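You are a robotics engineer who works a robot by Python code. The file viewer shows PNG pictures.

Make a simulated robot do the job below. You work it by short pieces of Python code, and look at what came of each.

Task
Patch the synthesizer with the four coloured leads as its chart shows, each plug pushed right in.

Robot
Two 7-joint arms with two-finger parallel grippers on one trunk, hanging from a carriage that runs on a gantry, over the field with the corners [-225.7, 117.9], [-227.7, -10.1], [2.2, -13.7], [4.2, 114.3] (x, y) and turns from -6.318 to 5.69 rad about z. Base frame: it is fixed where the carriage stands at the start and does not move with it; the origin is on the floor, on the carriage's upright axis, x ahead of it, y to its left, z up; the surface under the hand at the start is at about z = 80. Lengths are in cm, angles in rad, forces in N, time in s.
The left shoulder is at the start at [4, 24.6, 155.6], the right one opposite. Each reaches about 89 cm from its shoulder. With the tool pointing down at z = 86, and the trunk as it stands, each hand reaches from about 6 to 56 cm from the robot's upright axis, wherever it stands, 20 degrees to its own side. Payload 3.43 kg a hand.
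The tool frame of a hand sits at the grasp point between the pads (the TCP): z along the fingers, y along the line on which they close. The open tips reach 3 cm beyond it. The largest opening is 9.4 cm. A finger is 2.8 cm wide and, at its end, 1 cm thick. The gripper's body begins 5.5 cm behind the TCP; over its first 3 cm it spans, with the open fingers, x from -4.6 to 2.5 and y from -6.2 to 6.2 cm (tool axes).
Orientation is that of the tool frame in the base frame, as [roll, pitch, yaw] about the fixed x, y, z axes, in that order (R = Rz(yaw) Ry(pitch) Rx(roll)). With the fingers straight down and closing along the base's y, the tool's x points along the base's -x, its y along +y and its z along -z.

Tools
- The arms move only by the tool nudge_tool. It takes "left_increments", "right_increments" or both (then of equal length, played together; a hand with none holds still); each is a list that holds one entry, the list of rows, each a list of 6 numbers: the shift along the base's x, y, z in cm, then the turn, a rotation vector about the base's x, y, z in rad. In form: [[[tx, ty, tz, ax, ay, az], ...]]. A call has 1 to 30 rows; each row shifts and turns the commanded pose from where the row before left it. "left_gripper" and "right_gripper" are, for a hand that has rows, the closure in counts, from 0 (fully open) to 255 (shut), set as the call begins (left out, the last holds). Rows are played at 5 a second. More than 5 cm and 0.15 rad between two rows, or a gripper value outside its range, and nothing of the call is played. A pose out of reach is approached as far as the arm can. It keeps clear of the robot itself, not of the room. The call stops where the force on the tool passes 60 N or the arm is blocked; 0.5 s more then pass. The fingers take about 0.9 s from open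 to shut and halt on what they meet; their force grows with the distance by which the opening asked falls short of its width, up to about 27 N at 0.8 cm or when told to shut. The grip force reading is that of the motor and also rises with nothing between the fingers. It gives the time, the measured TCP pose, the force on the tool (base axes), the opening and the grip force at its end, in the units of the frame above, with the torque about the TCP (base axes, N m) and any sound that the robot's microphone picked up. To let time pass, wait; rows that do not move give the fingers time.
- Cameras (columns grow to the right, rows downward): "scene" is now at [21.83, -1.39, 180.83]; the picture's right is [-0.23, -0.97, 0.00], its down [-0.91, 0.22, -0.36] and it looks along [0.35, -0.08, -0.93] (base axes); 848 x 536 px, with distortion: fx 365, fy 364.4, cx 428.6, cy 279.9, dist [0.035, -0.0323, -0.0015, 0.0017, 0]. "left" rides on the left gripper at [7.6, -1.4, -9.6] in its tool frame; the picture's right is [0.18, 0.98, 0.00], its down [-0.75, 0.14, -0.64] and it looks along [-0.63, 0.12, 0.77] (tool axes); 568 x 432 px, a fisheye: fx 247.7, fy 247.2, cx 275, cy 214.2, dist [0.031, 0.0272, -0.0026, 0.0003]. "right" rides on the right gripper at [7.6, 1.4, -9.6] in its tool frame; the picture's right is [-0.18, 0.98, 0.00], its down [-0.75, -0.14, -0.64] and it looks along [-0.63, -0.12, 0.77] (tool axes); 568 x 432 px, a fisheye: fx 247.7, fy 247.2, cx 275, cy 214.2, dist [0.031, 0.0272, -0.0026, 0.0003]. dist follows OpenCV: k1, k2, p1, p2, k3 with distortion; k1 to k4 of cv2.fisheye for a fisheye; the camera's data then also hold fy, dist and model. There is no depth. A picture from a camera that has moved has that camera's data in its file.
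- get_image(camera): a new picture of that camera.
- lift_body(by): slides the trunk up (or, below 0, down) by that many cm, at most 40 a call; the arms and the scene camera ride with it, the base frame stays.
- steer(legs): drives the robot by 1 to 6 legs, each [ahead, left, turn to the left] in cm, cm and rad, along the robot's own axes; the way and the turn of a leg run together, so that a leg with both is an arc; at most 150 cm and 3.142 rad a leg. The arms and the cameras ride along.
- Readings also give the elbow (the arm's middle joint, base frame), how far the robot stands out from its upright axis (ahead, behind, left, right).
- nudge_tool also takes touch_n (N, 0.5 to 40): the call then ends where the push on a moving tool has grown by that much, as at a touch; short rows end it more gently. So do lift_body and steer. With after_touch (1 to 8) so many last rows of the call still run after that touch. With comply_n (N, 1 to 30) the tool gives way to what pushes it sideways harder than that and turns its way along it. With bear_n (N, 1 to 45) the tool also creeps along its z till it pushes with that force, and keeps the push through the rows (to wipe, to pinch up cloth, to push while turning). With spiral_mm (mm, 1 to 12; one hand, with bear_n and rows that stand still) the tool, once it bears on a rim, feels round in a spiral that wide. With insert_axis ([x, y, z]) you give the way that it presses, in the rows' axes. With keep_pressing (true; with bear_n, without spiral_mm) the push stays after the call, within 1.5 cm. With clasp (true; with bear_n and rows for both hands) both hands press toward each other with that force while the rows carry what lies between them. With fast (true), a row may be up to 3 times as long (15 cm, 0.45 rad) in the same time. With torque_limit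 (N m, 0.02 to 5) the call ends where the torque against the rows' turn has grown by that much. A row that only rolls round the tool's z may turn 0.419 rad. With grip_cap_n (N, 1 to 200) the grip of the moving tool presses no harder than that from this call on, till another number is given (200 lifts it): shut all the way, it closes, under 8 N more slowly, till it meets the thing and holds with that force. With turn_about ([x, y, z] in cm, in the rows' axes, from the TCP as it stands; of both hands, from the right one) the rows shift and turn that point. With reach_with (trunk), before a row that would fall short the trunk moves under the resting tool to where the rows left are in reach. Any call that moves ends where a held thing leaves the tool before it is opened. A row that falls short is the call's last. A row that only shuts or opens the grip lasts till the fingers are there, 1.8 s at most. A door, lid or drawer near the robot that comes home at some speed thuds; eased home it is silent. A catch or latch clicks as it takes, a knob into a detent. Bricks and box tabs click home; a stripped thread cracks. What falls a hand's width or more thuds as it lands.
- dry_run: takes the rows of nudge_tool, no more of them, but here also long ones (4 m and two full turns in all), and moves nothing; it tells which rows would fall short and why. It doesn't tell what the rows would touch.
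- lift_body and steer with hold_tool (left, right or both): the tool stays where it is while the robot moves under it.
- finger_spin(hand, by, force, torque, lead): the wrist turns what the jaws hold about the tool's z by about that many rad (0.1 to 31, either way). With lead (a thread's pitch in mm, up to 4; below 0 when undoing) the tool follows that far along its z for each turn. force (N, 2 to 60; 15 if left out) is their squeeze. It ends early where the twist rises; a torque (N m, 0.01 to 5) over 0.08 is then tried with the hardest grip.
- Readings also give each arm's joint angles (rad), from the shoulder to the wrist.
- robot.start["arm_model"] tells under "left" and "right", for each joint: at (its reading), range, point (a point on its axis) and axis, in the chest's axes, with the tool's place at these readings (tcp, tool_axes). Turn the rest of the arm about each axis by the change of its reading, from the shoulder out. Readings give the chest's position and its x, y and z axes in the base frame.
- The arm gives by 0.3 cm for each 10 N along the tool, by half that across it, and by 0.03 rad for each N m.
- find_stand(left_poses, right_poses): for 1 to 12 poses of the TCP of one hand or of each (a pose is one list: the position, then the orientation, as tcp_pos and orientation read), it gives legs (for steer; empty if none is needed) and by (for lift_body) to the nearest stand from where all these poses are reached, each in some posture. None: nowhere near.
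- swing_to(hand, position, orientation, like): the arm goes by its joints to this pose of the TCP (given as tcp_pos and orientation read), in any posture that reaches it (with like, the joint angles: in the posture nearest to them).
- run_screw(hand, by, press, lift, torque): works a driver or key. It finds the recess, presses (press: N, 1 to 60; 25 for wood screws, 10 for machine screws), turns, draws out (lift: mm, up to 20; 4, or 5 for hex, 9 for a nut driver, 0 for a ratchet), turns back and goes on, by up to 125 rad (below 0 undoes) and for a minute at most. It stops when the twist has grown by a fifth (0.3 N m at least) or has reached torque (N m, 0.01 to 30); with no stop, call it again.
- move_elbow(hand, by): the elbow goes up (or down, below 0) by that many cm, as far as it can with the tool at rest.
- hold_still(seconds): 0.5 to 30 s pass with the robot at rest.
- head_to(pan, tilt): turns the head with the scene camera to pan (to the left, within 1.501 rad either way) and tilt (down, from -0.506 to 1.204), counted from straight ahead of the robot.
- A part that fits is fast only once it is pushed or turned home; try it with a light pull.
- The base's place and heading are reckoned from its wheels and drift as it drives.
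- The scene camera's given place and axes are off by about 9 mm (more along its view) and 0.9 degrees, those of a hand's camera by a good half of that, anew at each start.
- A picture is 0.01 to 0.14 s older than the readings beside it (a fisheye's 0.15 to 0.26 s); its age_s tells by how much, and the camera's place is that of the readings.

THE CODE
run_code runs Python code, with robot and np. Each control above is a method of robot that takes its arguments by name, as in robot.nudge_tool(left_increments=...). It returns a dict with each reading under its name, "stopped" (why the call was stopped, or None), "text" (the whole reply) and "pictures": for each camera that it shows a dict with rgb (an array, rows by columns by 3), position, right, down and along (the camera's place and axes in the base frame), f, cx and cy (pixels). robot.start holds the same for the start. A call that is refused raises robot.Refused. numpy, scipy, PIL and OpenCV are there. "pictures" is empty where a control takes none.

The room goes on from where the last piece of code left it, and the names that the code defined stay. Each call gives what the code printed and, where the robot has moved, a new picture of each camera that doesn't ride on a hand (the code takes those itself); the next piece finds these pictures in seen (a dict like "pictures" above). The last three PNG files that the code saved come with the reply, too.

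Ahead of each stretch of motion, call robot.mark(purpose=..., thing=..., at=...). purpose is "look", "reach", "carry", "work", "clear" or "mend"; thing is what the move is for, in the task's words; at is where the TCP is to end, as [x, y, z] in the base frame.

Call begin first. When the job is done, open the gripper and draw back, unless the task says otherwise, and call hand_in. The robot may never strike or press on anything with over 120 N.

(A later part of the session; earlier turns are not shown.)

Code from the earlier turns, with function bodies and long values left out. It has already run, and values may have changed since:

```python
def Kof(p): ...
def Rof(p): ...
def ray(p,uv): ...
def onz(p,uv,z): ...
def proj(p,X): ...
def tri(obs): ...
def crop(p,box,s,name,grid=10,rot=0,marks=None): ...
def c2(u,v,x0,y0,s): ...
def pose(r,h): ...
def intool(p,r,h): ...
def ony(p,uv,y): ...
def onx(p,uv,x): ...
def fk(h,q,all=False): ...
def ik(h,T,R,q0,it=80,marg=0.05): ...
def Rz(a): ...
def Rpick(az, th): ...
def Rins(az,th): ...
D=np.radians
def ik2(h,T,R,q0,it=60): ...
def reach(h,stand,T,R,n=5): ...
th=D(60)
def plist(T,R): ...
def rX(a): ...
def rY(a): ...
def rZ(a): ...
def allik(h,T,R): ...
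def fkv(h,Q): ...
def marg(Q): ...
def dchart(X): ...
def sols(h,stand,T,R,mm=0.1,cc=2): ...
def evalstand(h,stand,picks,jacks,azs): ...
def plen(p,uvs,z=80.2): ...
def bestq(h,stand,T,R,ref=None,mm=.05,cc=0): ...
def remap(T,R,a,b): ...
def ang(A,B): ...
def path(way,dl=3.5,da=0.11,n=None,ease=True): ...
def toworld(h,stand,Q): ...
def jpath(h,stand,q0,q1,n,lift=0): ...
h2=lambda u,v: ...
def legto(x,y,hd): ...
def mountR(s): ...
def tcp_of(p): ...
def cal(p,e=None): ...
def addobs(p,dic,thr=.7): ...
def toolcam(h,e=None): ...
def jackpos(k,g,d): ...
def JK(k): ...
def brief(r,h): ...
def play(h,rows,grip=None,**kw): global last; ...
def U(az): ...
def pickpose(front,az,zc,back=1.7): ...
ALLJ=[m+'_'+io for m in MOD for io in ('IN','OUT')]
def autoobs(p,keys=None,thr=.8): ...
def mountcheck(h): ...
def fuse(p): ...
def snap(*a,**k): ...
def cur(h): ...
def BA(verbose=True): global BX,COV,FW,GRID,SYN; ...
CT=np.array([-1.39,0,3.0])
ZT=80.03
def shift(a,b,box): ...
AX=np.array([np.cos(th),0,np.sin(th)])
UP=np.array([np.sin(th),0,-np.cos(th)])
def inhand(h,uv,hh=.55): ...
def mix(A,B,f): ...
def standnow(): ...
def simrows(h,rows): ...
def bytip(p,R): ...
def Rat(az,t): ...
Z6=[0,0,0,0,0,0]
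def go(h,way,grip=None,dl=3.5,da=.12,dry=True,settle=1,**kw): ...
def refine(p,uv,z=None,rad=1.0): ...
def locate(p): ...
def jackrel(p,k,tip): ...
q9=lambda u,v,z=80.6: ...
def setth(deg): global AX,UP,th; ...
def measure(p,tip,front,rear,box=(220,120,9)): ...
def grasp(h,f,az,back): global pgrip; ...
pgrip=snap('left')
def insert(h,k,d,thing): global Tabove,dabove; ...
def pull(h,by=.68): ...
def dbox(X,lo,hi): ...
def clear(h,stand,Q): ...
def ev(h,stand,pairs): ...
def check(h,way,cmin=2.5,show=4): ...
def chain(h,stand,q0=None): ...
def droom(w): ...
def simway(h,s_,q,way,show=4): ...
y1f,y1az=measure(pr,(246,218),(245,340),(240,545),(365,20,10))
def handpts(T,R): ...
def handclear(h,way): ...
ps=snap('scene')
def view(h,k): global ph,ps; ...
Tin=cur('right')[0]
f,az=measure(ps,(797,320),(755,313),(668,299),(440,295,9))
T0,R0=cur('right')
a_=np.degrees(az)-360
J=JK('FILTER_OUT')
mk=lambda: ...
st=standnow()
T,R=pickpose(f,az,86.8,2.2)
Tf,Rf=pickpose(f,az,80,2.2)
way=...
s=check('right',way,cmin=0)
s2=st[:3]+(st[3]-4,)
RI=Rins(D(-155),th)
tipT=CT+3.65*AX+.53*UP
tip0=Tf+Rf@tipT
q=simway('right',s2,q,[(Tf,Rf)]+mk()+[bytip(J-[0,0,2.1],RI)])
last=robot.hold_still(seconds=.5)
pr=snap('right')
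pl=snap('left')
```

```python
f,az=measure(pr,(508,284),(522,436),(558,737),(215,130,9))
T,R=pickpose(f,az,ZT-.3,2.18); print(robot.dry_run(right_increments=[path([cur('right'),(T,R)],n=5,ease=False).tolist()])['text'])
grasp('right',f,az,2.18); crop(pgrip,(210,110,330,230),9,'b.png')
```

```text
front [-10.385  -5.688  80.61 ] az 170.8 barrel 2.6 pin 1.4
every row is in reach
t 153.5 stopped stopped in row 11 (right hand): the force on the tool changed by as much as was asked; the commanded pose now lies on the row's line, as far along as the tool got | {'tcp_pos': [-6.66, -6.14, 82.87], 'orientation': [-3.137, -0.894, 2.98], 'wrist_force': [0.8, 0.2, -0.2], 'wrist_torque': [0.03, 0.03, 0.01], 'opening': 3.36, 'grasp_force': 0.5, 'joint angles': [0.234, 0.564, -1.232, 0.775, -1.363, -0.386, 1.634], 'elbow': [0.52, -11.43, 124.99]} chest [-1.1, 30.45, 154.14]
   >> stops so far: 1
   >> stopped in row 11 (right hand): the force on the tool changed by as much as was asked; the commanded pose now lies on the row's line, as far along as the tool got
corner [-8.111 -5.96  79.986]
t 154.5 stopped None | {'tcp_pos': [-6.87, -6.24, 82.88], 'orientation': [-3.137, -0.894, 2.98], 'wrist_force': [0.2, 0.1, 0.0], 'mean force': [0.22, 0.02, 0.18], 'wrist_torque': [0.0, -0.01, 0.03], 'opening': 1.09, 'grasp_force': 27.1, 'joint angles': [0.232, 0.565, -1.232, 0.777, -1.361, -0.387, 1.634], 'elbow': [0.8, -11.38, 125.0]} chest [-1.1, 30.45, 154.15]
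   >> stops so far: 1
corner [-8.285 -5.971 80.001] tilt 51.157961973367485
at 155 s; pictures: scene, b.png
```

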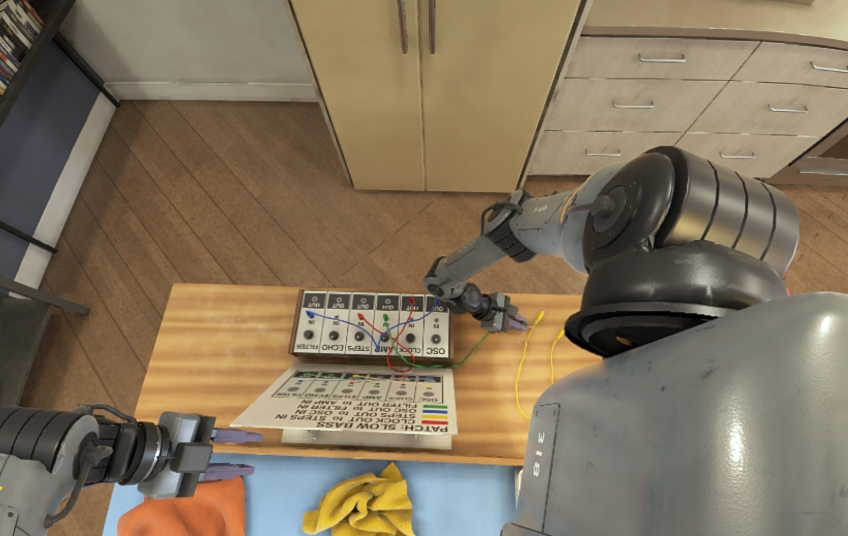

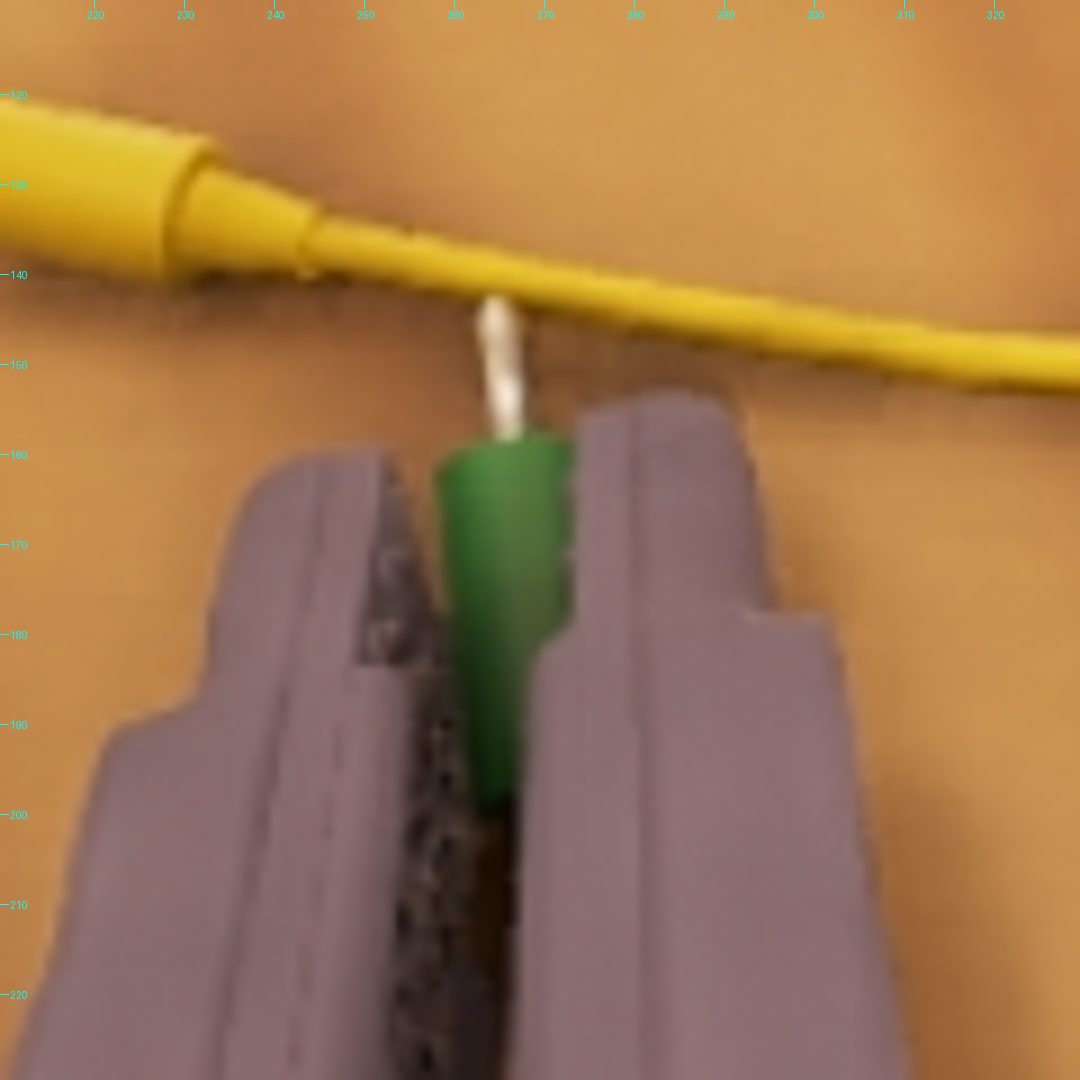

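```python
tipT=inhand('right',c2(495,291,210,110,9),.54); fe=(inhand('right',c2(511,437,210,110,9),1.14)-CT)@AX; print(tipT,(tipT-CT)@AX,'front',fe,'corner',2.76*np.cos(th)); assert fe-2.76*np.cos(th)>.15
T0,R0=cur('right'); tip0=T0+R0@tipT; J=JK('FILTER_OUT'); RI=Rins(D(-152),th)
way=[bytip(tip0+[.8,0,5],Rat(a_,46)),bytip([3,-3,98],Rat(-178,0)),bytip([25,-1,101],Rat(-165,-25)),bytip([44,-3,100],Rat(-155,-37)),bytip(J+[0,0,9],RI),bytip(J+[0,0,1.0],RI)]
s=check('right',way); print(handclear('right',way).min(0))
robot.mark(purpose='carry',thing='green lead, second plug to FILTER OUT',at=way[-1][0].tolist())
go('right',way,settle=0); last=robot.hold_still(seconds=.5); view('right','FILTER_OUT')
```

```text
[ 1.287 -0.048  5.447] 3.5864728701921536 front 2.1050744595206075 corner 1.7369242792975514
30
[[  0.21   0.63  -1.21   0.92  -1.38  -0.41   1.71   0.     8.84  -0.58 -13.24 125.94]
 [  0.06   1.03  -1.08   1.75  -1.31  -0.55   1.99   0.    20.4   -7.31 -21.77 134.37]
 [ -0.02   1.26  -1.03   2.2   -1.02  -0.75   1.95   0.    20.67  -9.47 -25.3  141.37]
 [ -0.03   1.34  -1.     2.33  -0.63  -0.84   1.61   0.    19.25  -9.7  -26.18 143.88]
 [  0.1    1.2   -0.92   2.22  -0.54  -0.75   1.34   0.    20.87  -7.33 -25.04 139.95]
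 [  0.32   0.97  -0.87   1.89  -0.62  -0.54   1.13   0.    19.95  -1.42 -22.32 134.79]
 [  0.45   0.86  -0.87   1.47  -0.6   -0.22   0.86   0.    18.64   2.93 -20.71 133.45]
 [  0.51   0.66  -0.96   0.96  -0.51   0.05   0.61   0.    16.02   7.27 -16.35 130.35]]
[  0.52   0.62  -0.97   0.88  -0.5    0.09   0.59   0.    15.45   8.13 -15.37 129.86]
[5.853 5.124]
t 160.8 stopped None | {'tcp_pos': [45.13, -12.34, 91.51], 'orientation': [-3.141, 0.683, -2.652], 'wrist_force': [0.2, 0.3, -0.2], 'wrist_torque': [-0.02, 0.06, -0.05], 'opening': 1.09, 'grasp_force': 26.8, 'joint angles': [0.576, 0.646, -1.126, 0.881, -0.424, 0.136, 0.689], 'elbow': [8.93, -15.94, 130.87]} chest [-1.1, 30.45, 154.11]
   >> stops so far: 1
by readings [ 0.033  0.244 -0.983]
at 161 s; pictures: scene, a.png, b.png, c.png
```

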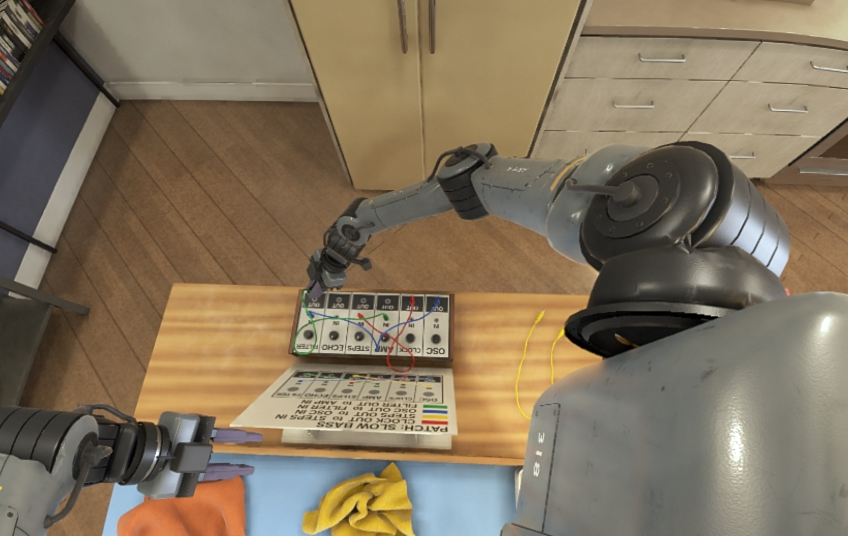

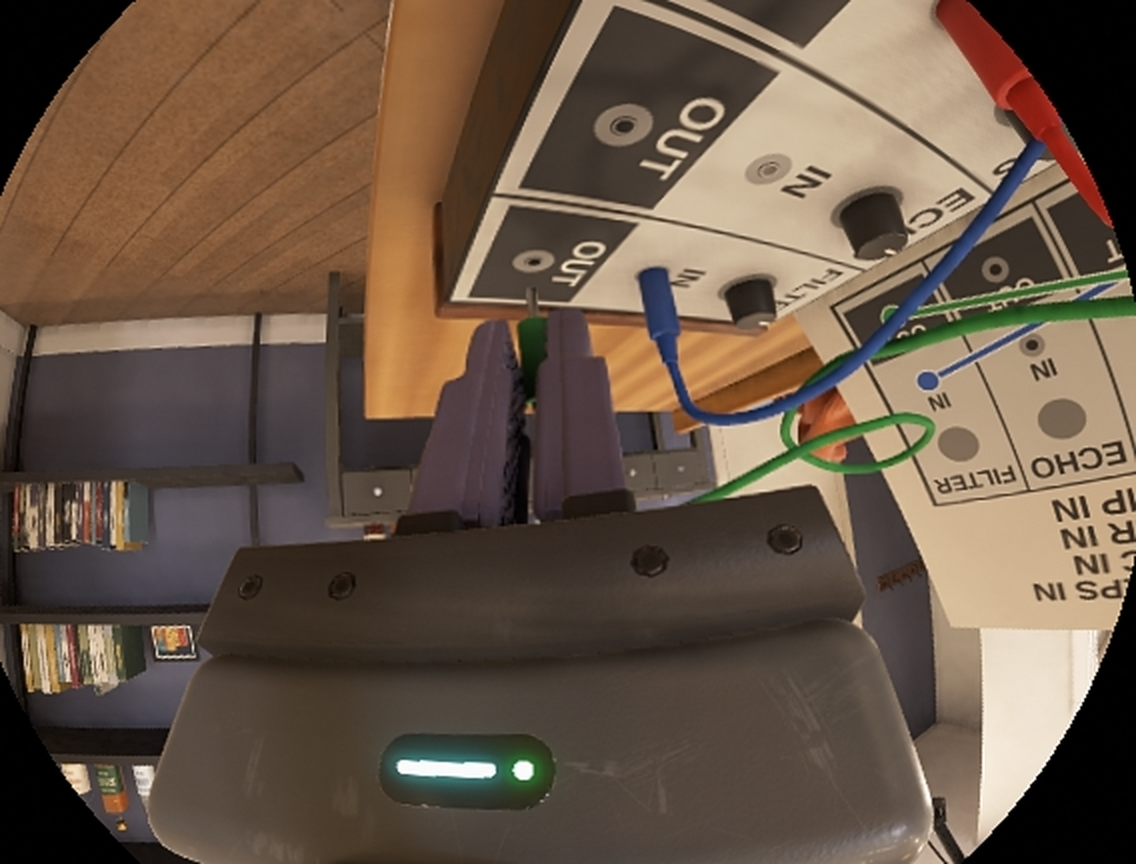

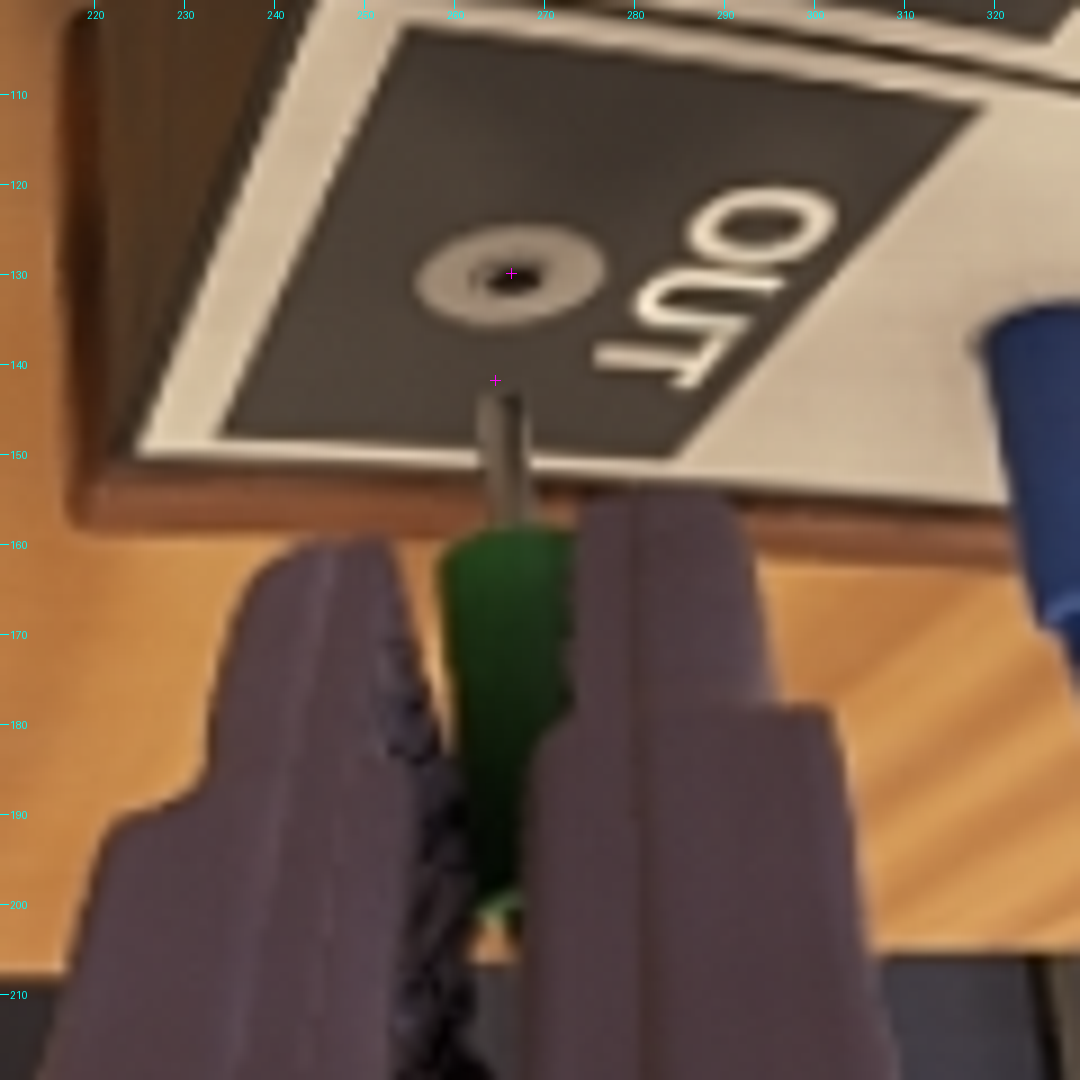

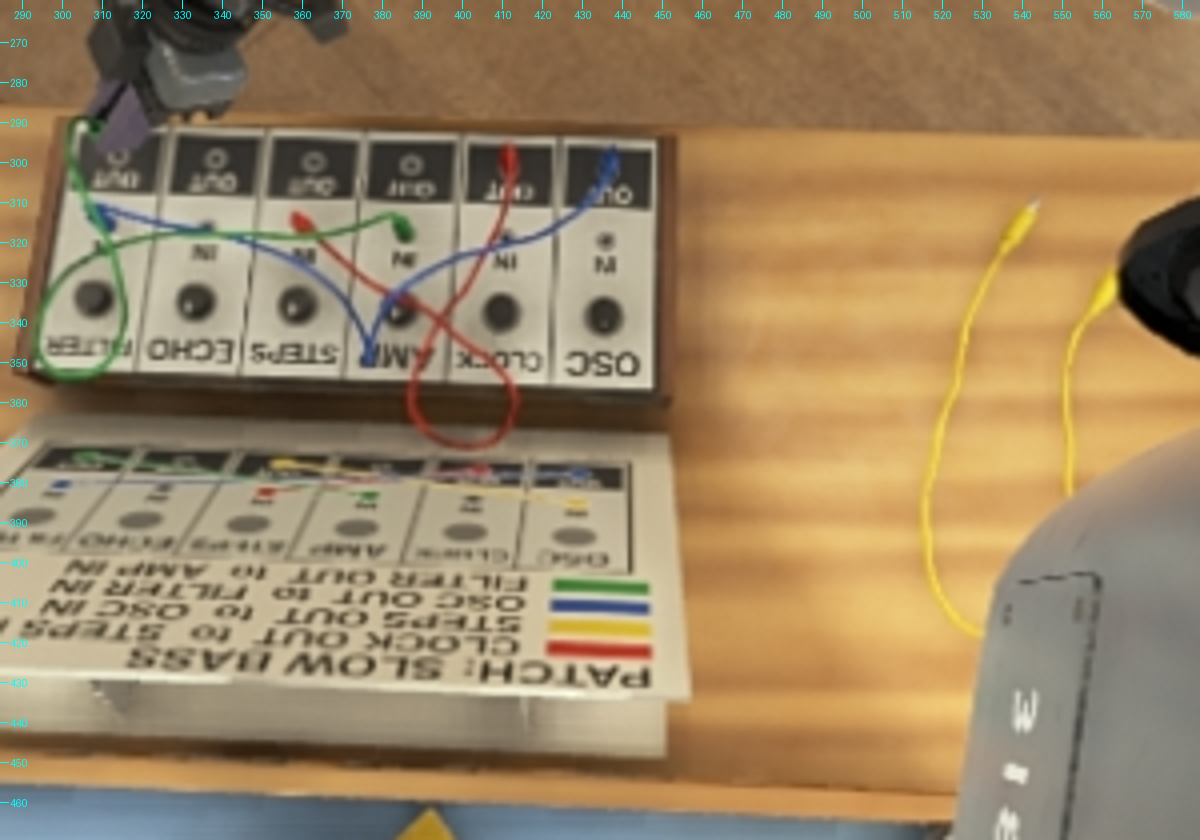

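```python
autoobs(ph,['FILTER_OUT','ECHO_OUT','ECHO_IN'])
tipT=inhand('right',c2(500,380,210,100,9),.54)
d=jackrel(ph,'FILTER_OUT',tipT); print(d)
def seat(h,k,d,thing):
    r=insert(h,k,d,thing)
    if 'snap' in r['text']: pull(h,.17 if r['stopped'] else .78)
seat('right','FILTER_OUT',d,'green plug into FILTER OUT'); view('right','FILTER_OUT')
```

```text
62 FILTER_OUT [266.4 130.4] [0.1 0.5] 0.97  | 62 ECHO_OUT [311.5  62.6] [0.6 0.6] 0.95  | 62 ECHO_IN [383.7  84.7] [0.4 0.8] 0.94  | 
locate [-0.014  0.013  0.051  0.     0.001 -0.001] rms 0.08 3
[ 0.04   0.214 -0.931]
t 164.8 stopped None | {'tcp_pos': [45.29, -12.14, 88.92], 'orientation': [3.139, 0.689, -2.652], 'wrist_force': [-3.7, 0.7, 11.4], 'mean force': [-3.01, 0.8, 11.49], 'wrist_torque': [0.15, -0.15, 0.06], 'opening': 1.09, 'grasp_force': 27.3, 'joint angles': [0.588, 0.557, -1.147, 0.712, -0.398, 0.218, 0.646], 'elbow': [10.32, -13.76, 129.56]} chest [-1.1, 30.42, 154.11]
   >> heard: snap
   >> stops so far: 1
depth [-0.09  -0.019  1.646]
t 165.9 stopped None | {'tcp_pos': [45.13, -12.06, 89.15], 'orientation': [-3.137, 0.677, -2.652], 'wrist_force': [3.6, -0.4, -8.5], 'mean force': [4.06, -0.53, -8.01], 'wrist_torque': [-0.14, -0.01, -0.06], 'opening': 1.09, 'grasp_force': 26.8, 'joint angles': [0.586, 0.565, -1.143, 0.737, -0.403, 0.188, 0.651], 'elbow': [10.16, -13.81, 129.5]} chest [-1.09, 30.47, 154.1]
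   >> stops so far: 1
moved [-0.145  0.12   0.145]
by readings [ 0.071 -0.119  1.458]
at 166 s; pictures: scene, a.png, b.png, c.png
```

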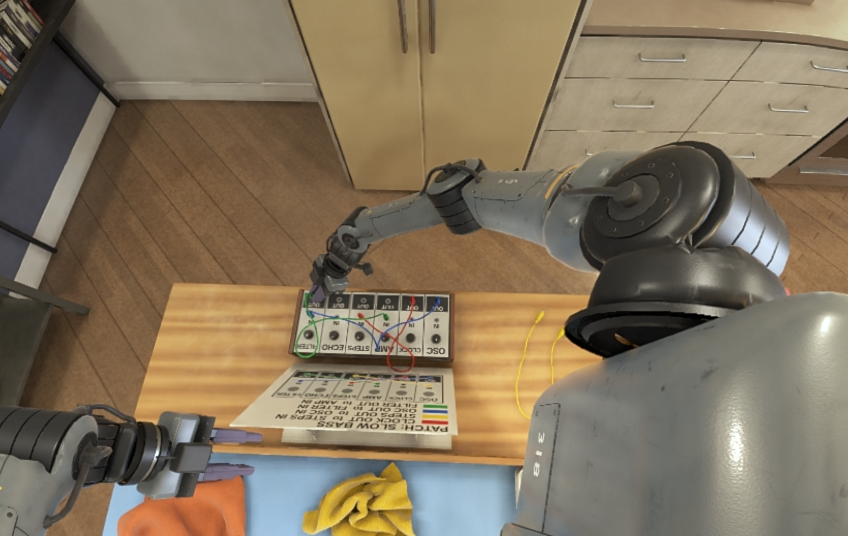

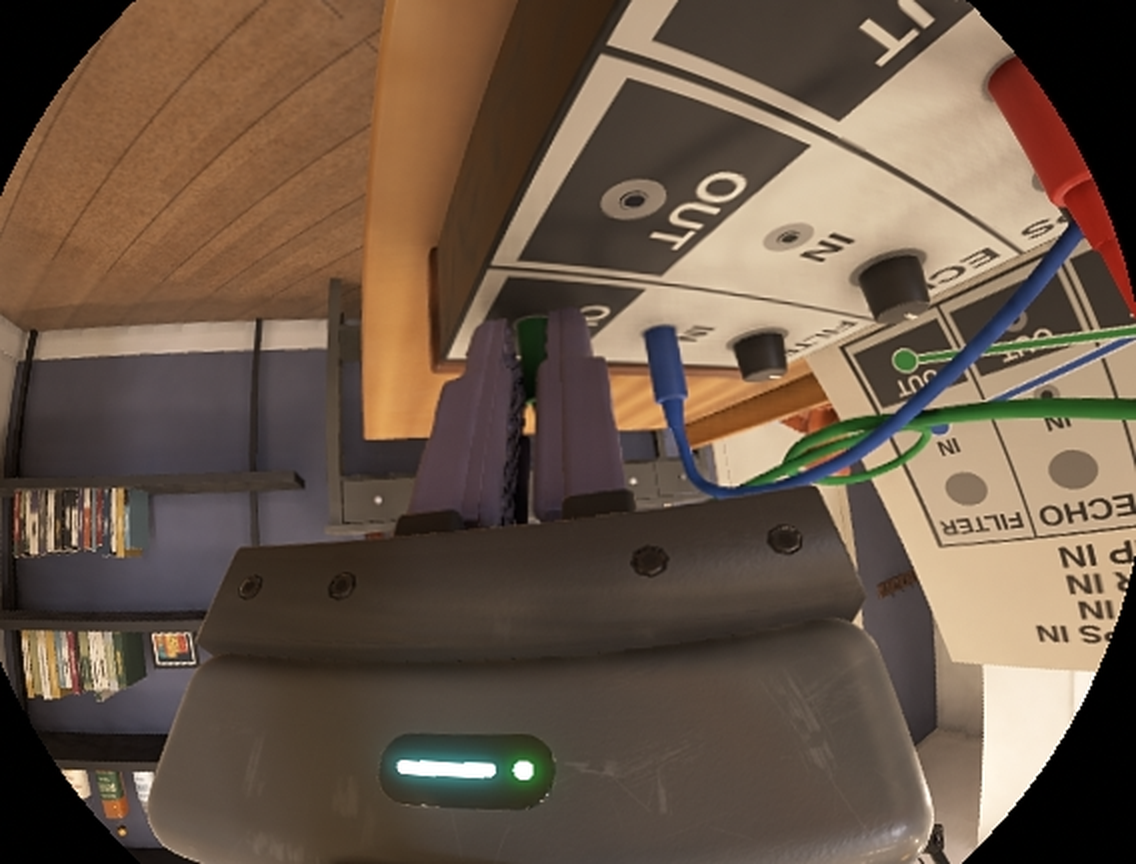

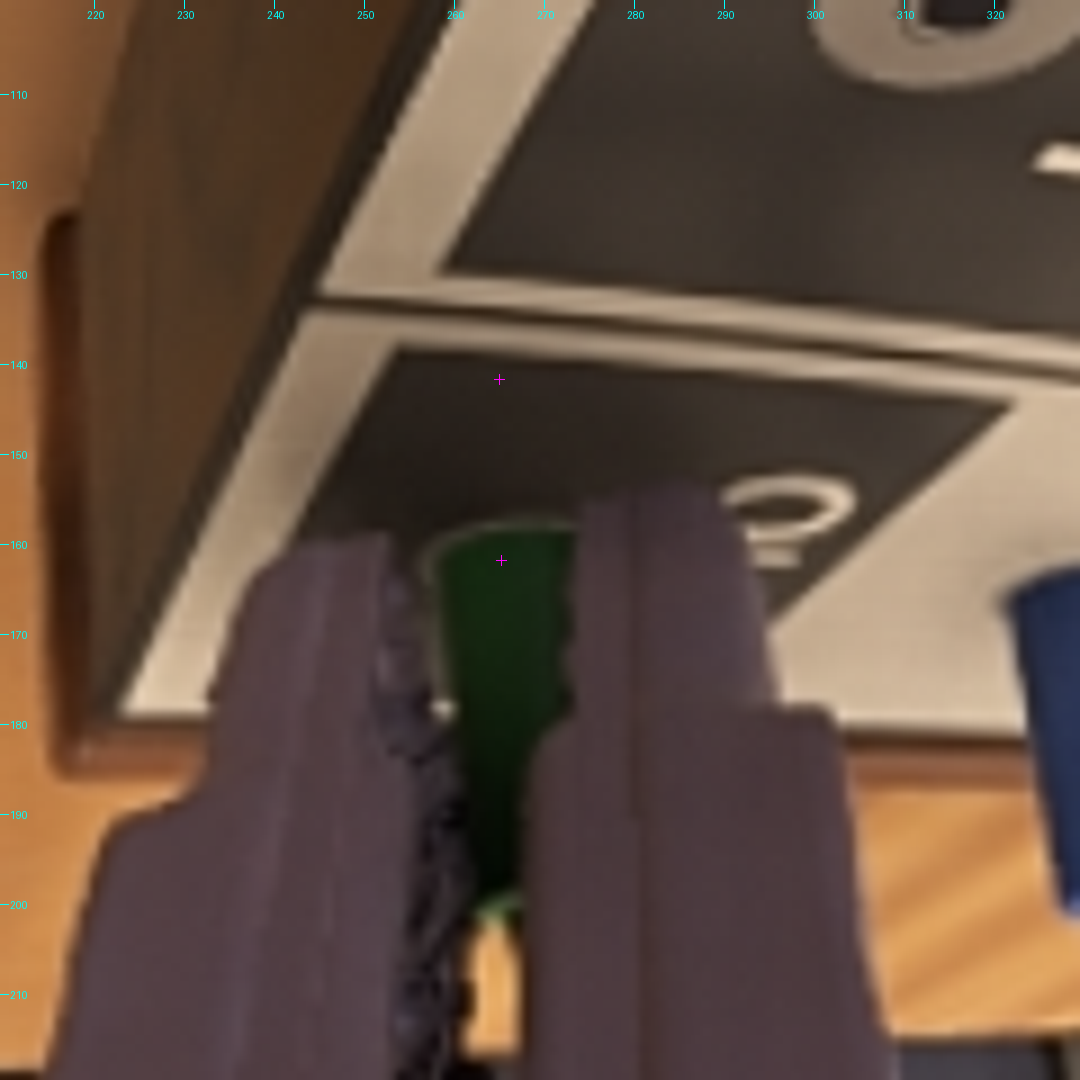

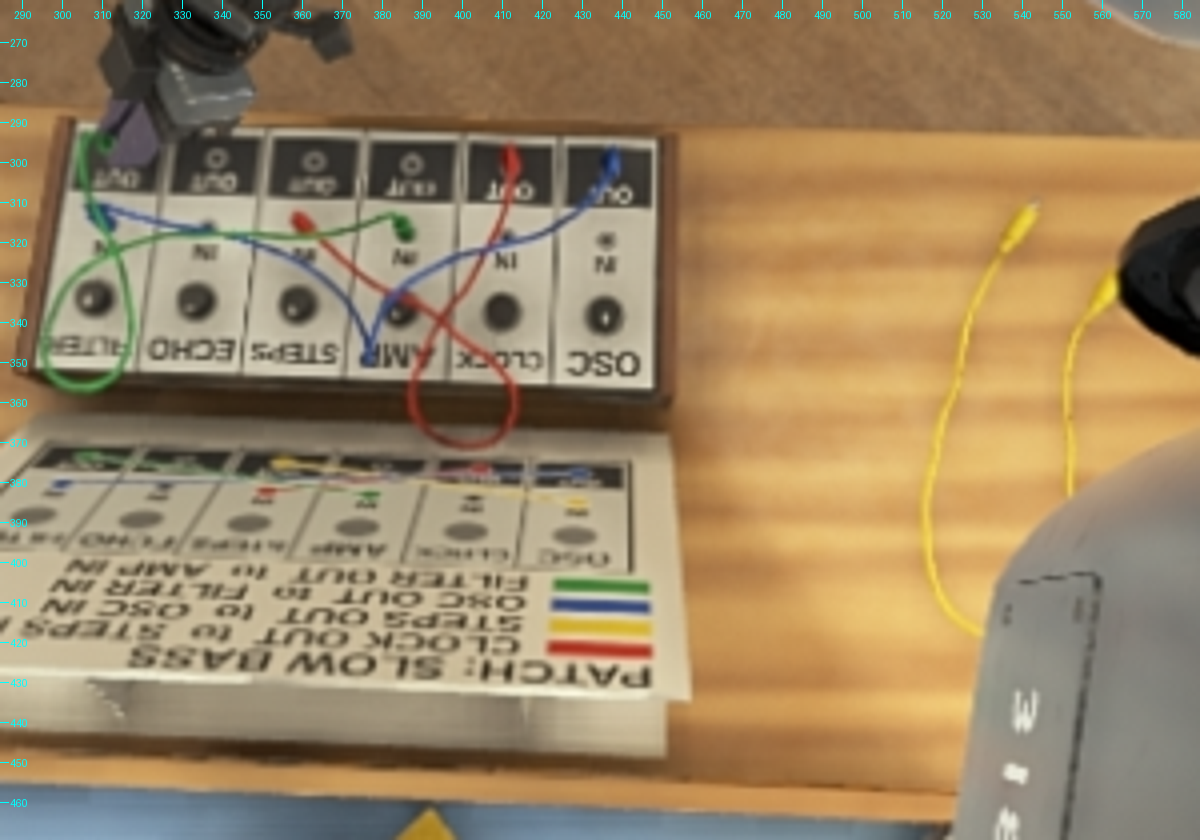

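```python
ps=snap('scene','a.png'); print(proj(cal(ps),[[*y1f[:2],80.6],[-20.4,-5.4,80.6]]), y1f, np.degrees(y1az))
print(JK('OSC_IN'),JK('STEPS_OUT'),CT,tipT,ALLJ)
```

```text
[[541.345 311.738]
 [563.798 326.839]] [-14.768  -9.572  80.61 ] -125.96879949960505
[14.438 -5.665 85.515] [ 34.144 -10.813  85.515] [-1.39  0.    3.  ] [ 1.287 -0.01   5.448] ['OSC_IN', 'OSC_OUT', 'CLOCK_IN', 'CLOCK_OUT', 'AMP_IN', 'AMP_OUT', 'STEPS_IN', 'STEPS_OUT', 'ECHO_IN', 'ECHO_OUT', 'FILTER_IN', 'FILTER_OUT']
at 166 s; pictures: a.png
```

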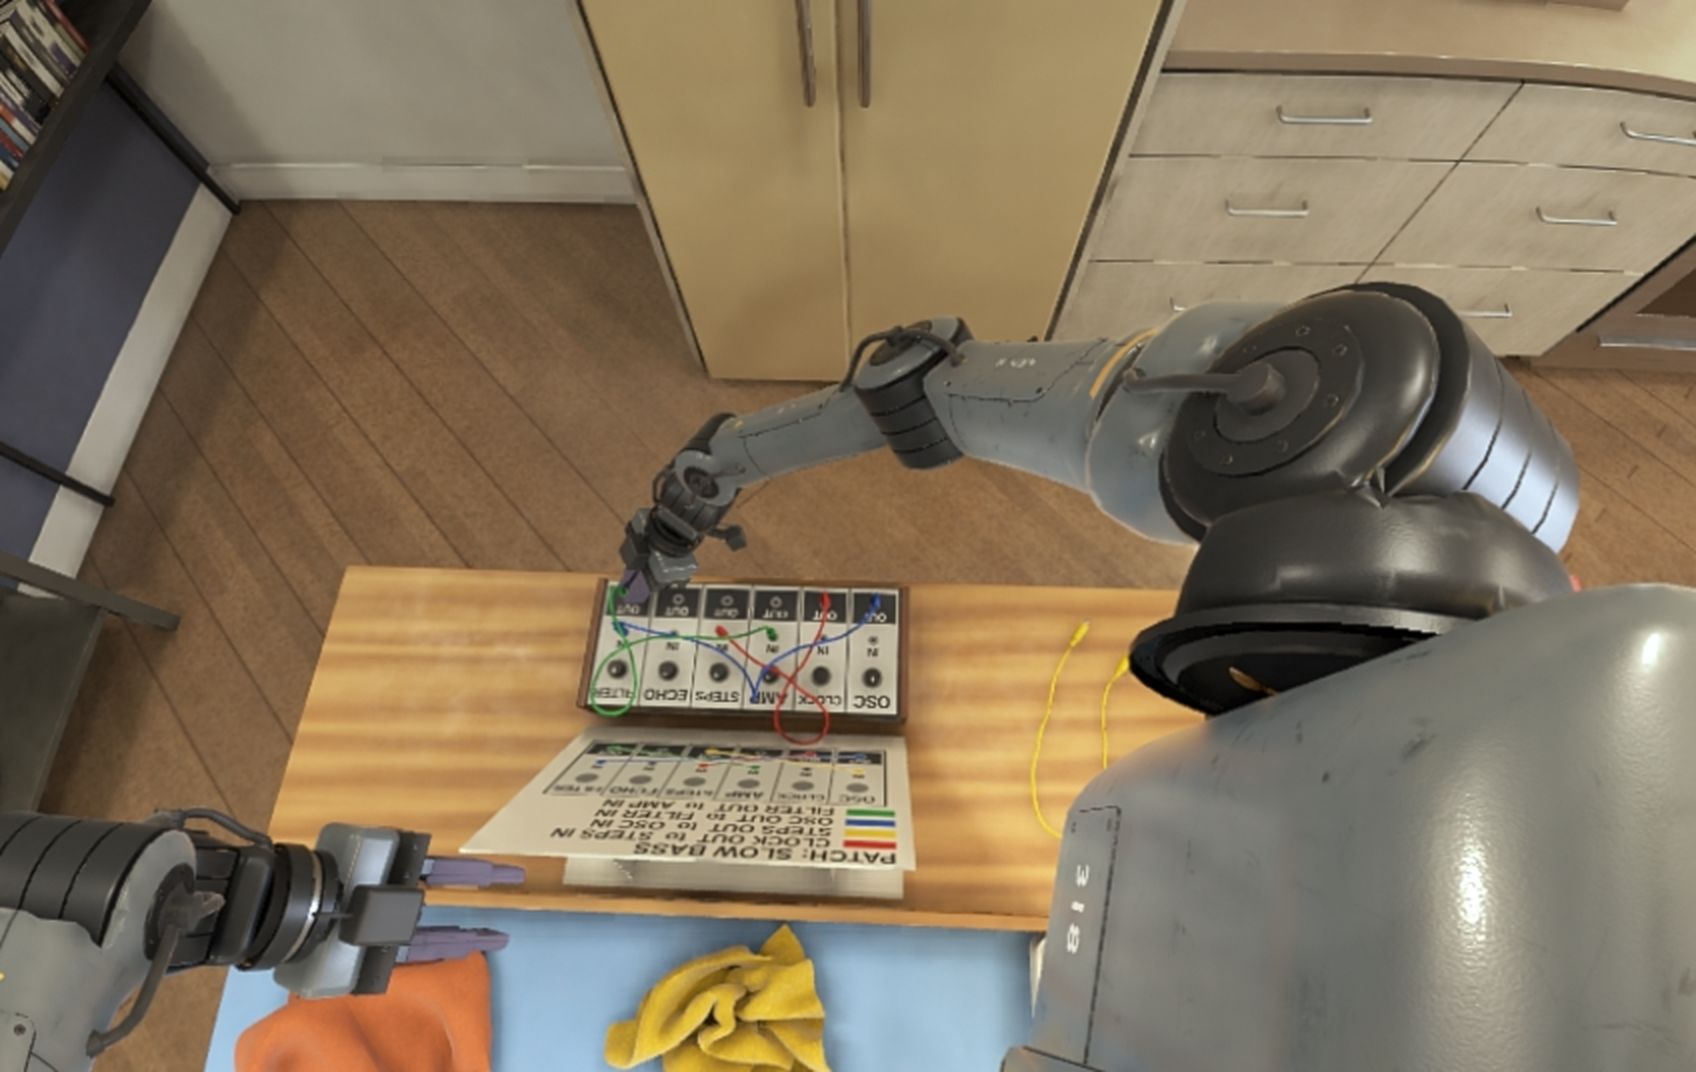

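```python
crop(ps,(500,295,590,425),9,'b.png',marks=[proj(cal(ps),y1f)])
crop(ps,(220,360,470,450),6,'c.png',grid=0,rot=180)
```

```text
at 166 s; pictures: b.png, c.png
```

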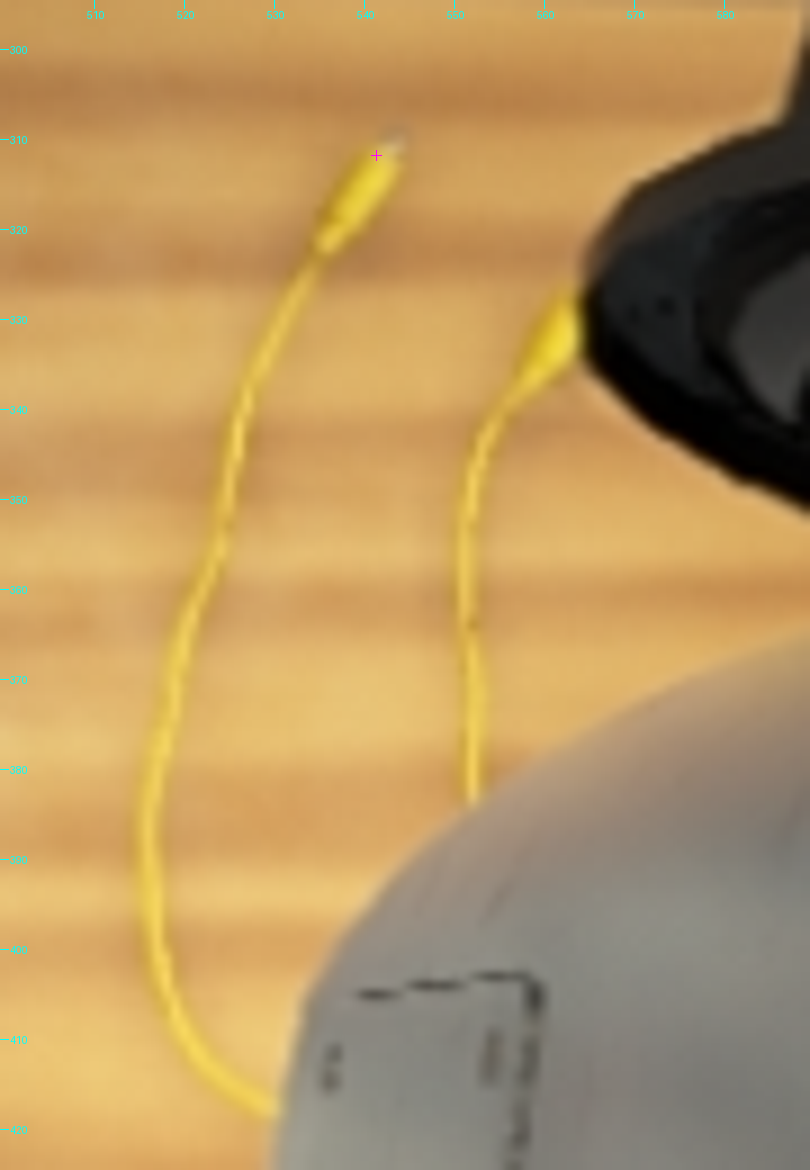

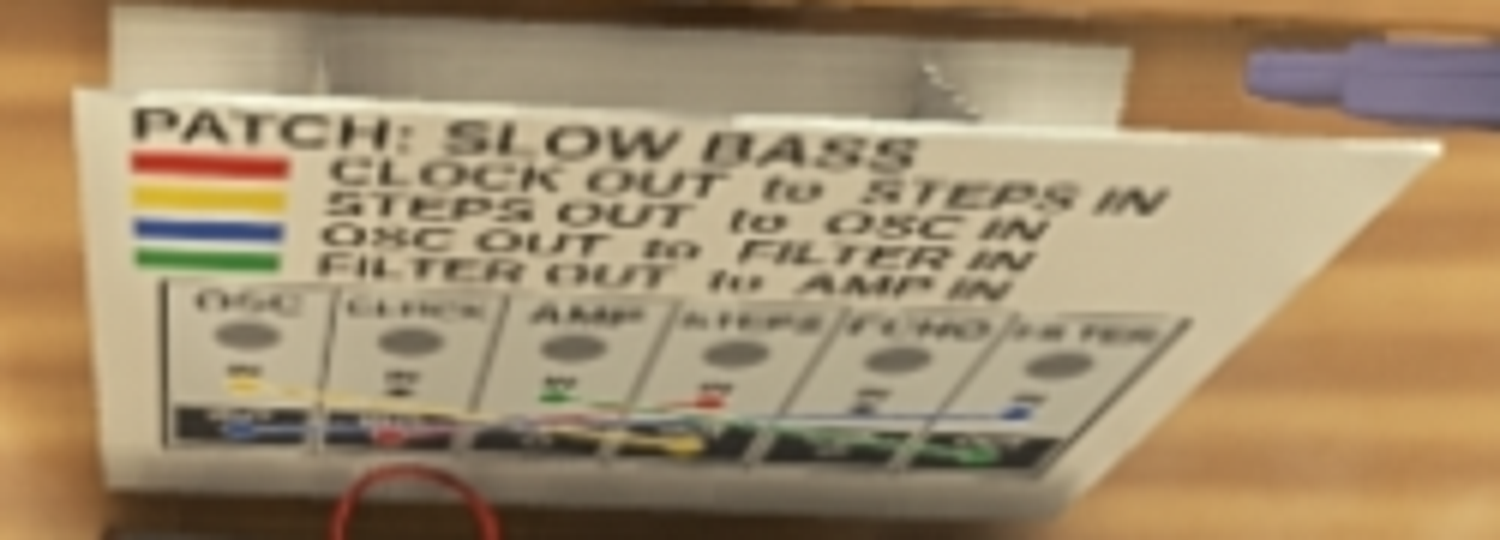

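```python
T0,R0=cur('right')
for thd in (51,55,58):
    setth(thd)
    Th,Rh=pickpose(y1f,y1az,82.8,2.1)
    way=[(T0+[-2.6,-2.2,3.2],R0),(np.array([35,-18.5,97.5]),Rat(-148,-30)),(np.array([15,-19,98]),Rat(-138,2)),(np.array([-4,-13,94]),Rat(-129,36)),(Th,Rh)]
    try:
        s=check('right',way); print(handclear('right',way).min(0))
    except AssertionError as e: print('fail',e)
    Tg,Rg=pickpose(y1f,y1az,80,2.1)
    s=simrows('right',path([cur('right')]+way+[(Tg,Rg)])); print('grasp',s[-1].round(2))
```

```text
23
[[  0.57   0.62  -1.13   0.83  -0.41   0.16   0.67   0.    15.4    8.9  -15.38 130.21]
 [  0.5    1.    -1.08   1.3   -0.57   0.04   0.76   0.    20.15   1.07 -23.33 136.73]
 [  0.45   1.2   -1.16   1.61  -0.74  -0.23   0.82   0.    21.91  -3.19 -25.9  141.28]
 [  0.39   1.29  -1.26   1.82  -0.91  -0.56   0.92   0.    22.47  -5.48 -26.48 143.06]
 [  0.28   1.1   -1.4    1.82  -1.23  -0.98   1.26   0.    20.98  -4.78 -23.58 136.7 ]
 [  0.32   0.67  -1.8    1.43  -1.45  -1.03   1.72   0.    10.51   0.21 -14.55 126.91]]
[  0.25   0.52  -1.82   1.2   -1.42  -1.03   1.7    0.     6.86   0.12  -9.91 124.01]
[ 5.55  11.371]
grasp [  0.27   0.45  -1.91   1.06  -1.28  -0.95   1.6    0.     6.08   1.15  -7.93 123.19]
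23
[[  0.57   0.62  -1.13   0.83  -0.41   0.16   0.67   0.    15.4    8.9  -15.39 130.21]
 [  0.5    1.    -1.08   1.3   -0.57   0.04   0.76   0.    20.15   1.07 -23.33 136.74]
 [  0.45   1.2   -1.16   1.61  -0.74  -0.23   0.82   0.    21.91  -3.19 -25.9  141.28]
 [  0.39   1.29  -1.26   1.82  -0.91  -0.56   0.92   0.    22.47  -5.49 -26.48 143.06]
 [  0.28   1.09  -1.4    1.82  -1.23  -0.99   1.26   0.    20.97  -4.78 -23.56 136.67]
 [  0.45   0.57  -2.05   1.39  -1.44  -0.86   1.86   0.     8.07   4.37 -12.59 126.37]]
[  0.35   0.39  -2.06   1.11  -1.44  -0.81   1.84   0.     4.08   3.74  -6.89 123.23]
[ 5.552 10.196]
grasp [  0.33   0.32  -2.11   0.95  -1.33  -0.76   1.73   0.     3.42   3.72  -4.5  122.36]
23
[[  0.57   0.62  -1.13   0.83  -0.41   0.16   0.67   0.    15.4    8.9  -15.39 130.21]
 [  0.5    1.    -1.08   1.3   -0.57   0.04   0.76   0.    20.15   1.06 -23.34 136.74]
 [  0.45   1.2   -1.16   1.61  -0.74  -0.23   0.82   0.    21.91  -3.2  -25.9  141.29]
 [  0.39   1.29  -1.26   1.82  -0.91  -0.56   0.92   0.    22.47  -5.49 -26.48 143.06]
 [  0.28   1.09  -1.4    1.82  -1.24  -0.99   1.26   0.    20.96  -4.78 -23.54 136.64]
 [  0.49   0.5   -2.14   1.35  -1.45  -0.78   1.91   0.     6.69   6.1  -11.09 125.95]]
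[  0.39   0.3   -2.2    1.04  -1.44  -0.67   1.89   0.     2.56   5.42  -4.49 122.77]
[5.552 9.378]
grasp [  0.34   0.23  -2.24   0.86  -1.34  -0.62   1.78   0.     1.98   4.78  -1.8  121.86]
at 166 s; pictures: none, as the robot has not moved
```

```python
J=JK('OSC_IN'); tip_keep=tipT.copy()
for thd in (51,54):
  for azi in (-165,180):
    setth(thd); tipT=CT+3.5*AX+.54*UP
    Th,Rh=pickpose(y1f,y1az,82.8,2.1); Tg,Rg=pickpose(y1f,y1az,80,2.1)
    way=[(T0+[-2.6,-2.2,3.2],R0),(np.array([35,-18.5,97.5]),Rat(-148,-30)),(np.array([15,-19,98]),Rat(-138,2)),(np.array([-4,-13,94]),Rat(-129,36)),(Th,Rh),(Tg,Rg)]
    a=azi if azi<0 else azi-360
    w2=[(Tg+[0.5,0,4],Rg),bytip([-4,-7.5,89],Rat((-126*.6+a*.4),15)),bytip([10,-6,91],Rat(a+4,thd-84)),bytip(J+[0,0,3.5],Rins(D(azi),th)),bytip(J+[0,0,-1.5],Rins(D(azi),th))]
    r1=path([cur('right')]+way); r2=path([(Tg,Rg)]+w2)
    s=simrows('right',np.r_[r1,r2]); print(thd,azi,len(r2)); print(s[len(r1)-1::4].round(2),s[-1].round(2),sep='\n')
tipT=tip_keep
```

```text
51 -165 21
[[  0.27   0.45  -1.91   1.06  -1.28  -0.95   1.6    0.     6.08   1.15  -7.93 123.19]
 [  0.45   0.71  -1.98   1.6   -1.34  -0.95   1.83   0.    11.32   2.64 -16.21 128.66]
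 [  0.62   1.06  -1.98   1.95  -0.81  -0.88   1.42   0.    20.68  -0.2  -24.1  137.8 ]
 [  0.6    1.3   -2.05   2.05  -0.09  -0.69   0.97   0.    22.55  -5.49 -26.63 143.52]
 [  0.5    1.33  -2.08   1.97   0.43  -0.37   0.85   0.    22.75  -7.27 -26.61 144.  ]
 [  0.41   1.09  -2.04   1.65   0.68  -0.23   1.02   0.    20.96  -4.35 -23.64 136.78]]
[  0.39   1.04  -2.04   1.58   0.69  -0.21   1.04   0.    20.55  -3.99 -22.88 135.54]
51 180 23
[[  0.27   0.45  -1.91   1.06  -1.28  -0.95   1.6    0.     6.08   1.15  -7.93 123.19]
 [  0.43   0.69  -1.95   1.57  -1.37  -0.95   1.85   0.    10.87   2.33 -15.74 128.2 ]
 [  0.57   1.02  -1.91   1.91  -0.93  -0.88   1.56   0.    20.33  -0.2  -23.38 136.56]
 [  0.56   1.26  -1.95   2.04  -0.29  -0.78   1.2    0.    22.28  -4.92 -26.23 142.27]
 [  0.44   1.32  -2.01   2.04   0.35  -0.6    0.99   0.    22.66  -7.46 -26.38 143.37]
 [  0.35   1.18  -1.99   1.89   0.76  -0.45   1.02   0.    21.74  -6.47 -24.72 139.06]]
[  0.3    0.99  -1.97   1.61   0.8   -0.41   1.14   0.    20.03  -4.87 -21.6  133.76]
54 -165 21
[[  0.32   0.35  -2.07   0.98  -1.32  -0.8    1.7    0.     3.99   3.24  -5.36 122.54]
 [  0.53   0.61  -2.14   1.56  -1.36  -0.84   1.95   0.     9.23   5.8  -14.26 127.98]
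 [  0.74   0.97  -2.15   1.94  -0.85  -0.87   1.57   0.    19.9    3.03 -23.31 137.3 ]
 [  0.78   1.25  -2.23   2.05  -0.14  -0.72   1.07   0.    22.31  -3.21 -26.71 143.5 ]
 [  0.69   1.31  -2.26   2.     0.38  -0.42   0.91   0.    22.7   -5.72 -26.9  144.42]
 [  0.56   1.07  -2.21   1.68   0.67  -0.3    1.07   0.    20.89  -2.15 -24.06 137.5 ]]
[  0.53   1.03  -2.2    1.62   0.67  -0.29   1.1    0.    20.48  -1.73 -23.31 136.26]
54 180 23
[[  0.32   0.35  -2.07   0.98  -1.32  -0.8    1.7    0.     3.99   3.24  -5.36 122.54]
 [  0.52   0.59  -2.12   1.53  -1.38  -0.83   1.96   0.     8.81   5.54 -13.84 127.59]
 [  0.69   0.95  -2.09   1.9   -0.96  -0.85   1.69   0.    19.56   3.04 -22.6  136.14]
 [  0.73   1.21  -2.13   2.04  -0.36  -0.78   1.3    0.    22.01  -2.51 -26.27 142.27]
 [  0.63   1.3   -2.19   2.05   0.28  -0.64   1.06   0.    22.61  -5.78 -26.69 143.77]
 [  0.52   1.18  -2.16   1.92   0.72  -0.52   1.09   0.    21.75  -4.46 -25.25 139.84]]
[  0.44   0.99  -2.13   1.64   0.77  -0.48   1.21   0.    20.03  -2.44 -22.22 134.55]
at 166 s; pictures: none, as the robot has not moved
```

```python
setth(54)
T0,R0=cur('right')
robot.mark(purpose='clear',thing='green lead plug in FILTER OUT',at=(T0+[-2.6,-2.2,2.9]).tolist())
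play('right',[[0,0,-.34,0,0,0],Z6])
play('right',[Z6,Z6],grip=165)
T0,R0=cur('right')
Th,Rh=pickpose(y1f,y1az,82.8,2.1)
way=[(T0+[-2.6,-2.2,3.2],R0),(np.array([35,-18.5,97.5]),Rat(-148,-30)),(np.array([15,-19,98]),Rat(-138,2)),(np.array([-4,-13,94]),Rat(-129,36)),(Th,Rh)]
assert last['right_opening']>2.8
check('right',way)
robot.mark(purpose='reach',thing='yellow lead, first plug',at=Th.tolist())
go('right',way,settle=3)
pr=snap('right','a.png'); crop(pr,(215,130,335,250),9,'b.png',marks=[proj(cal(pr),y1f)])
```

```text
t 166.4 stopped None | {'tcp_pos': [45.12, -12.09, 89.14], 'orientation': [3.141, 0.68, -2.652], 'wrist_force': [0.2, -0.4, -0.2], 'wrist_torque': [0.0, 0.02, -0.02], 'opening': 1.09, 'grasp_force': 27.3, 'joint angles': [0.588, 0.562, -1.143, 0.726, -0.405, 0.201, 0.649], 'elbow': [10.1, -13.76, 130.06]} chest [-1.1, 30.45, 154.12]
   >> stops so far: 1
t 167.4 stopped None | {'tcp_pos': [45.15, -12.05, 88.94], 'orientation': [3.14, 0.682, -2.652], 'wrist_force': [0.1, -0.1, 0.4], 'mean force': [-0.06, 0.02, 0.47], 'wrist_torque': [0.04, 0.0, -0.01], 'opening': 3.24, 'grasp_force': 0.0, 'joint angles': [0.588, 0.56, -1.145, 0.721, -0.403, 0.204, 0.648], 'elbow': [10.52, -13.63, 129.69]} chest [-1.1, 30.45, 154.11]
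   >> stops so far: 1
23
[[  0.57   0.61  -1.13   0.81  -0.41   0.18   0.66   0.    15.29   9.08 -15.21 130.15]
 [  0.5    1.    -1.08   1.3   -0.57   0.04   0.76   0.    20.13   1.09 -23.33 136.71]
 [  0.45   1.2   -1.16   1.61  -0.74  -0.23   0.82   0.    21.9   -3.18 -25.91 141.27]
 [  0.39   1.29  -1.26   1.82  -0.91  -0.56   0.92   0.    22.47  -5.48 -26.5  143.06]
 [  0.28   1.09  -1.4    1.82  -1.23  -0.98   1.26   0.    20.97  -4.78 -23.58 136.68]
 [  0.42   0.59  -2.     1.4   -1.45  -0.9    1.83   0.     8.6    3.54 -13.11 126.5 ]]
[  0.33   0.42  -2.01   1.13  -1.44  -0.86   1.81   0.     4.67   3.03  -7.66 123.4 ]
t 172.7 stopped None | {'tcp_pos': [-12.46, -6.32, 85.7], 'orientation': [3.135, -0.942, -2.192], 'wrist_force': [0.1, -0.2, -0.7], 'mean force': [-0.04, 0.17, -0.13], 'wrist_torque': [0.05, -0.02, 0.02], 'opening': 3.24, 'grasp_force': 0.1, 'joint angles': [0.367, 0.401, -2.084, 1.143, -1.428, -0.806, 1.843], 'elbow': [3.97, -7.45, 123.46]} chest [-1.11, 30.45, 154.11]
   >> stops so far: 1
at 173 s; pictures: scene, a.png, b.png
```

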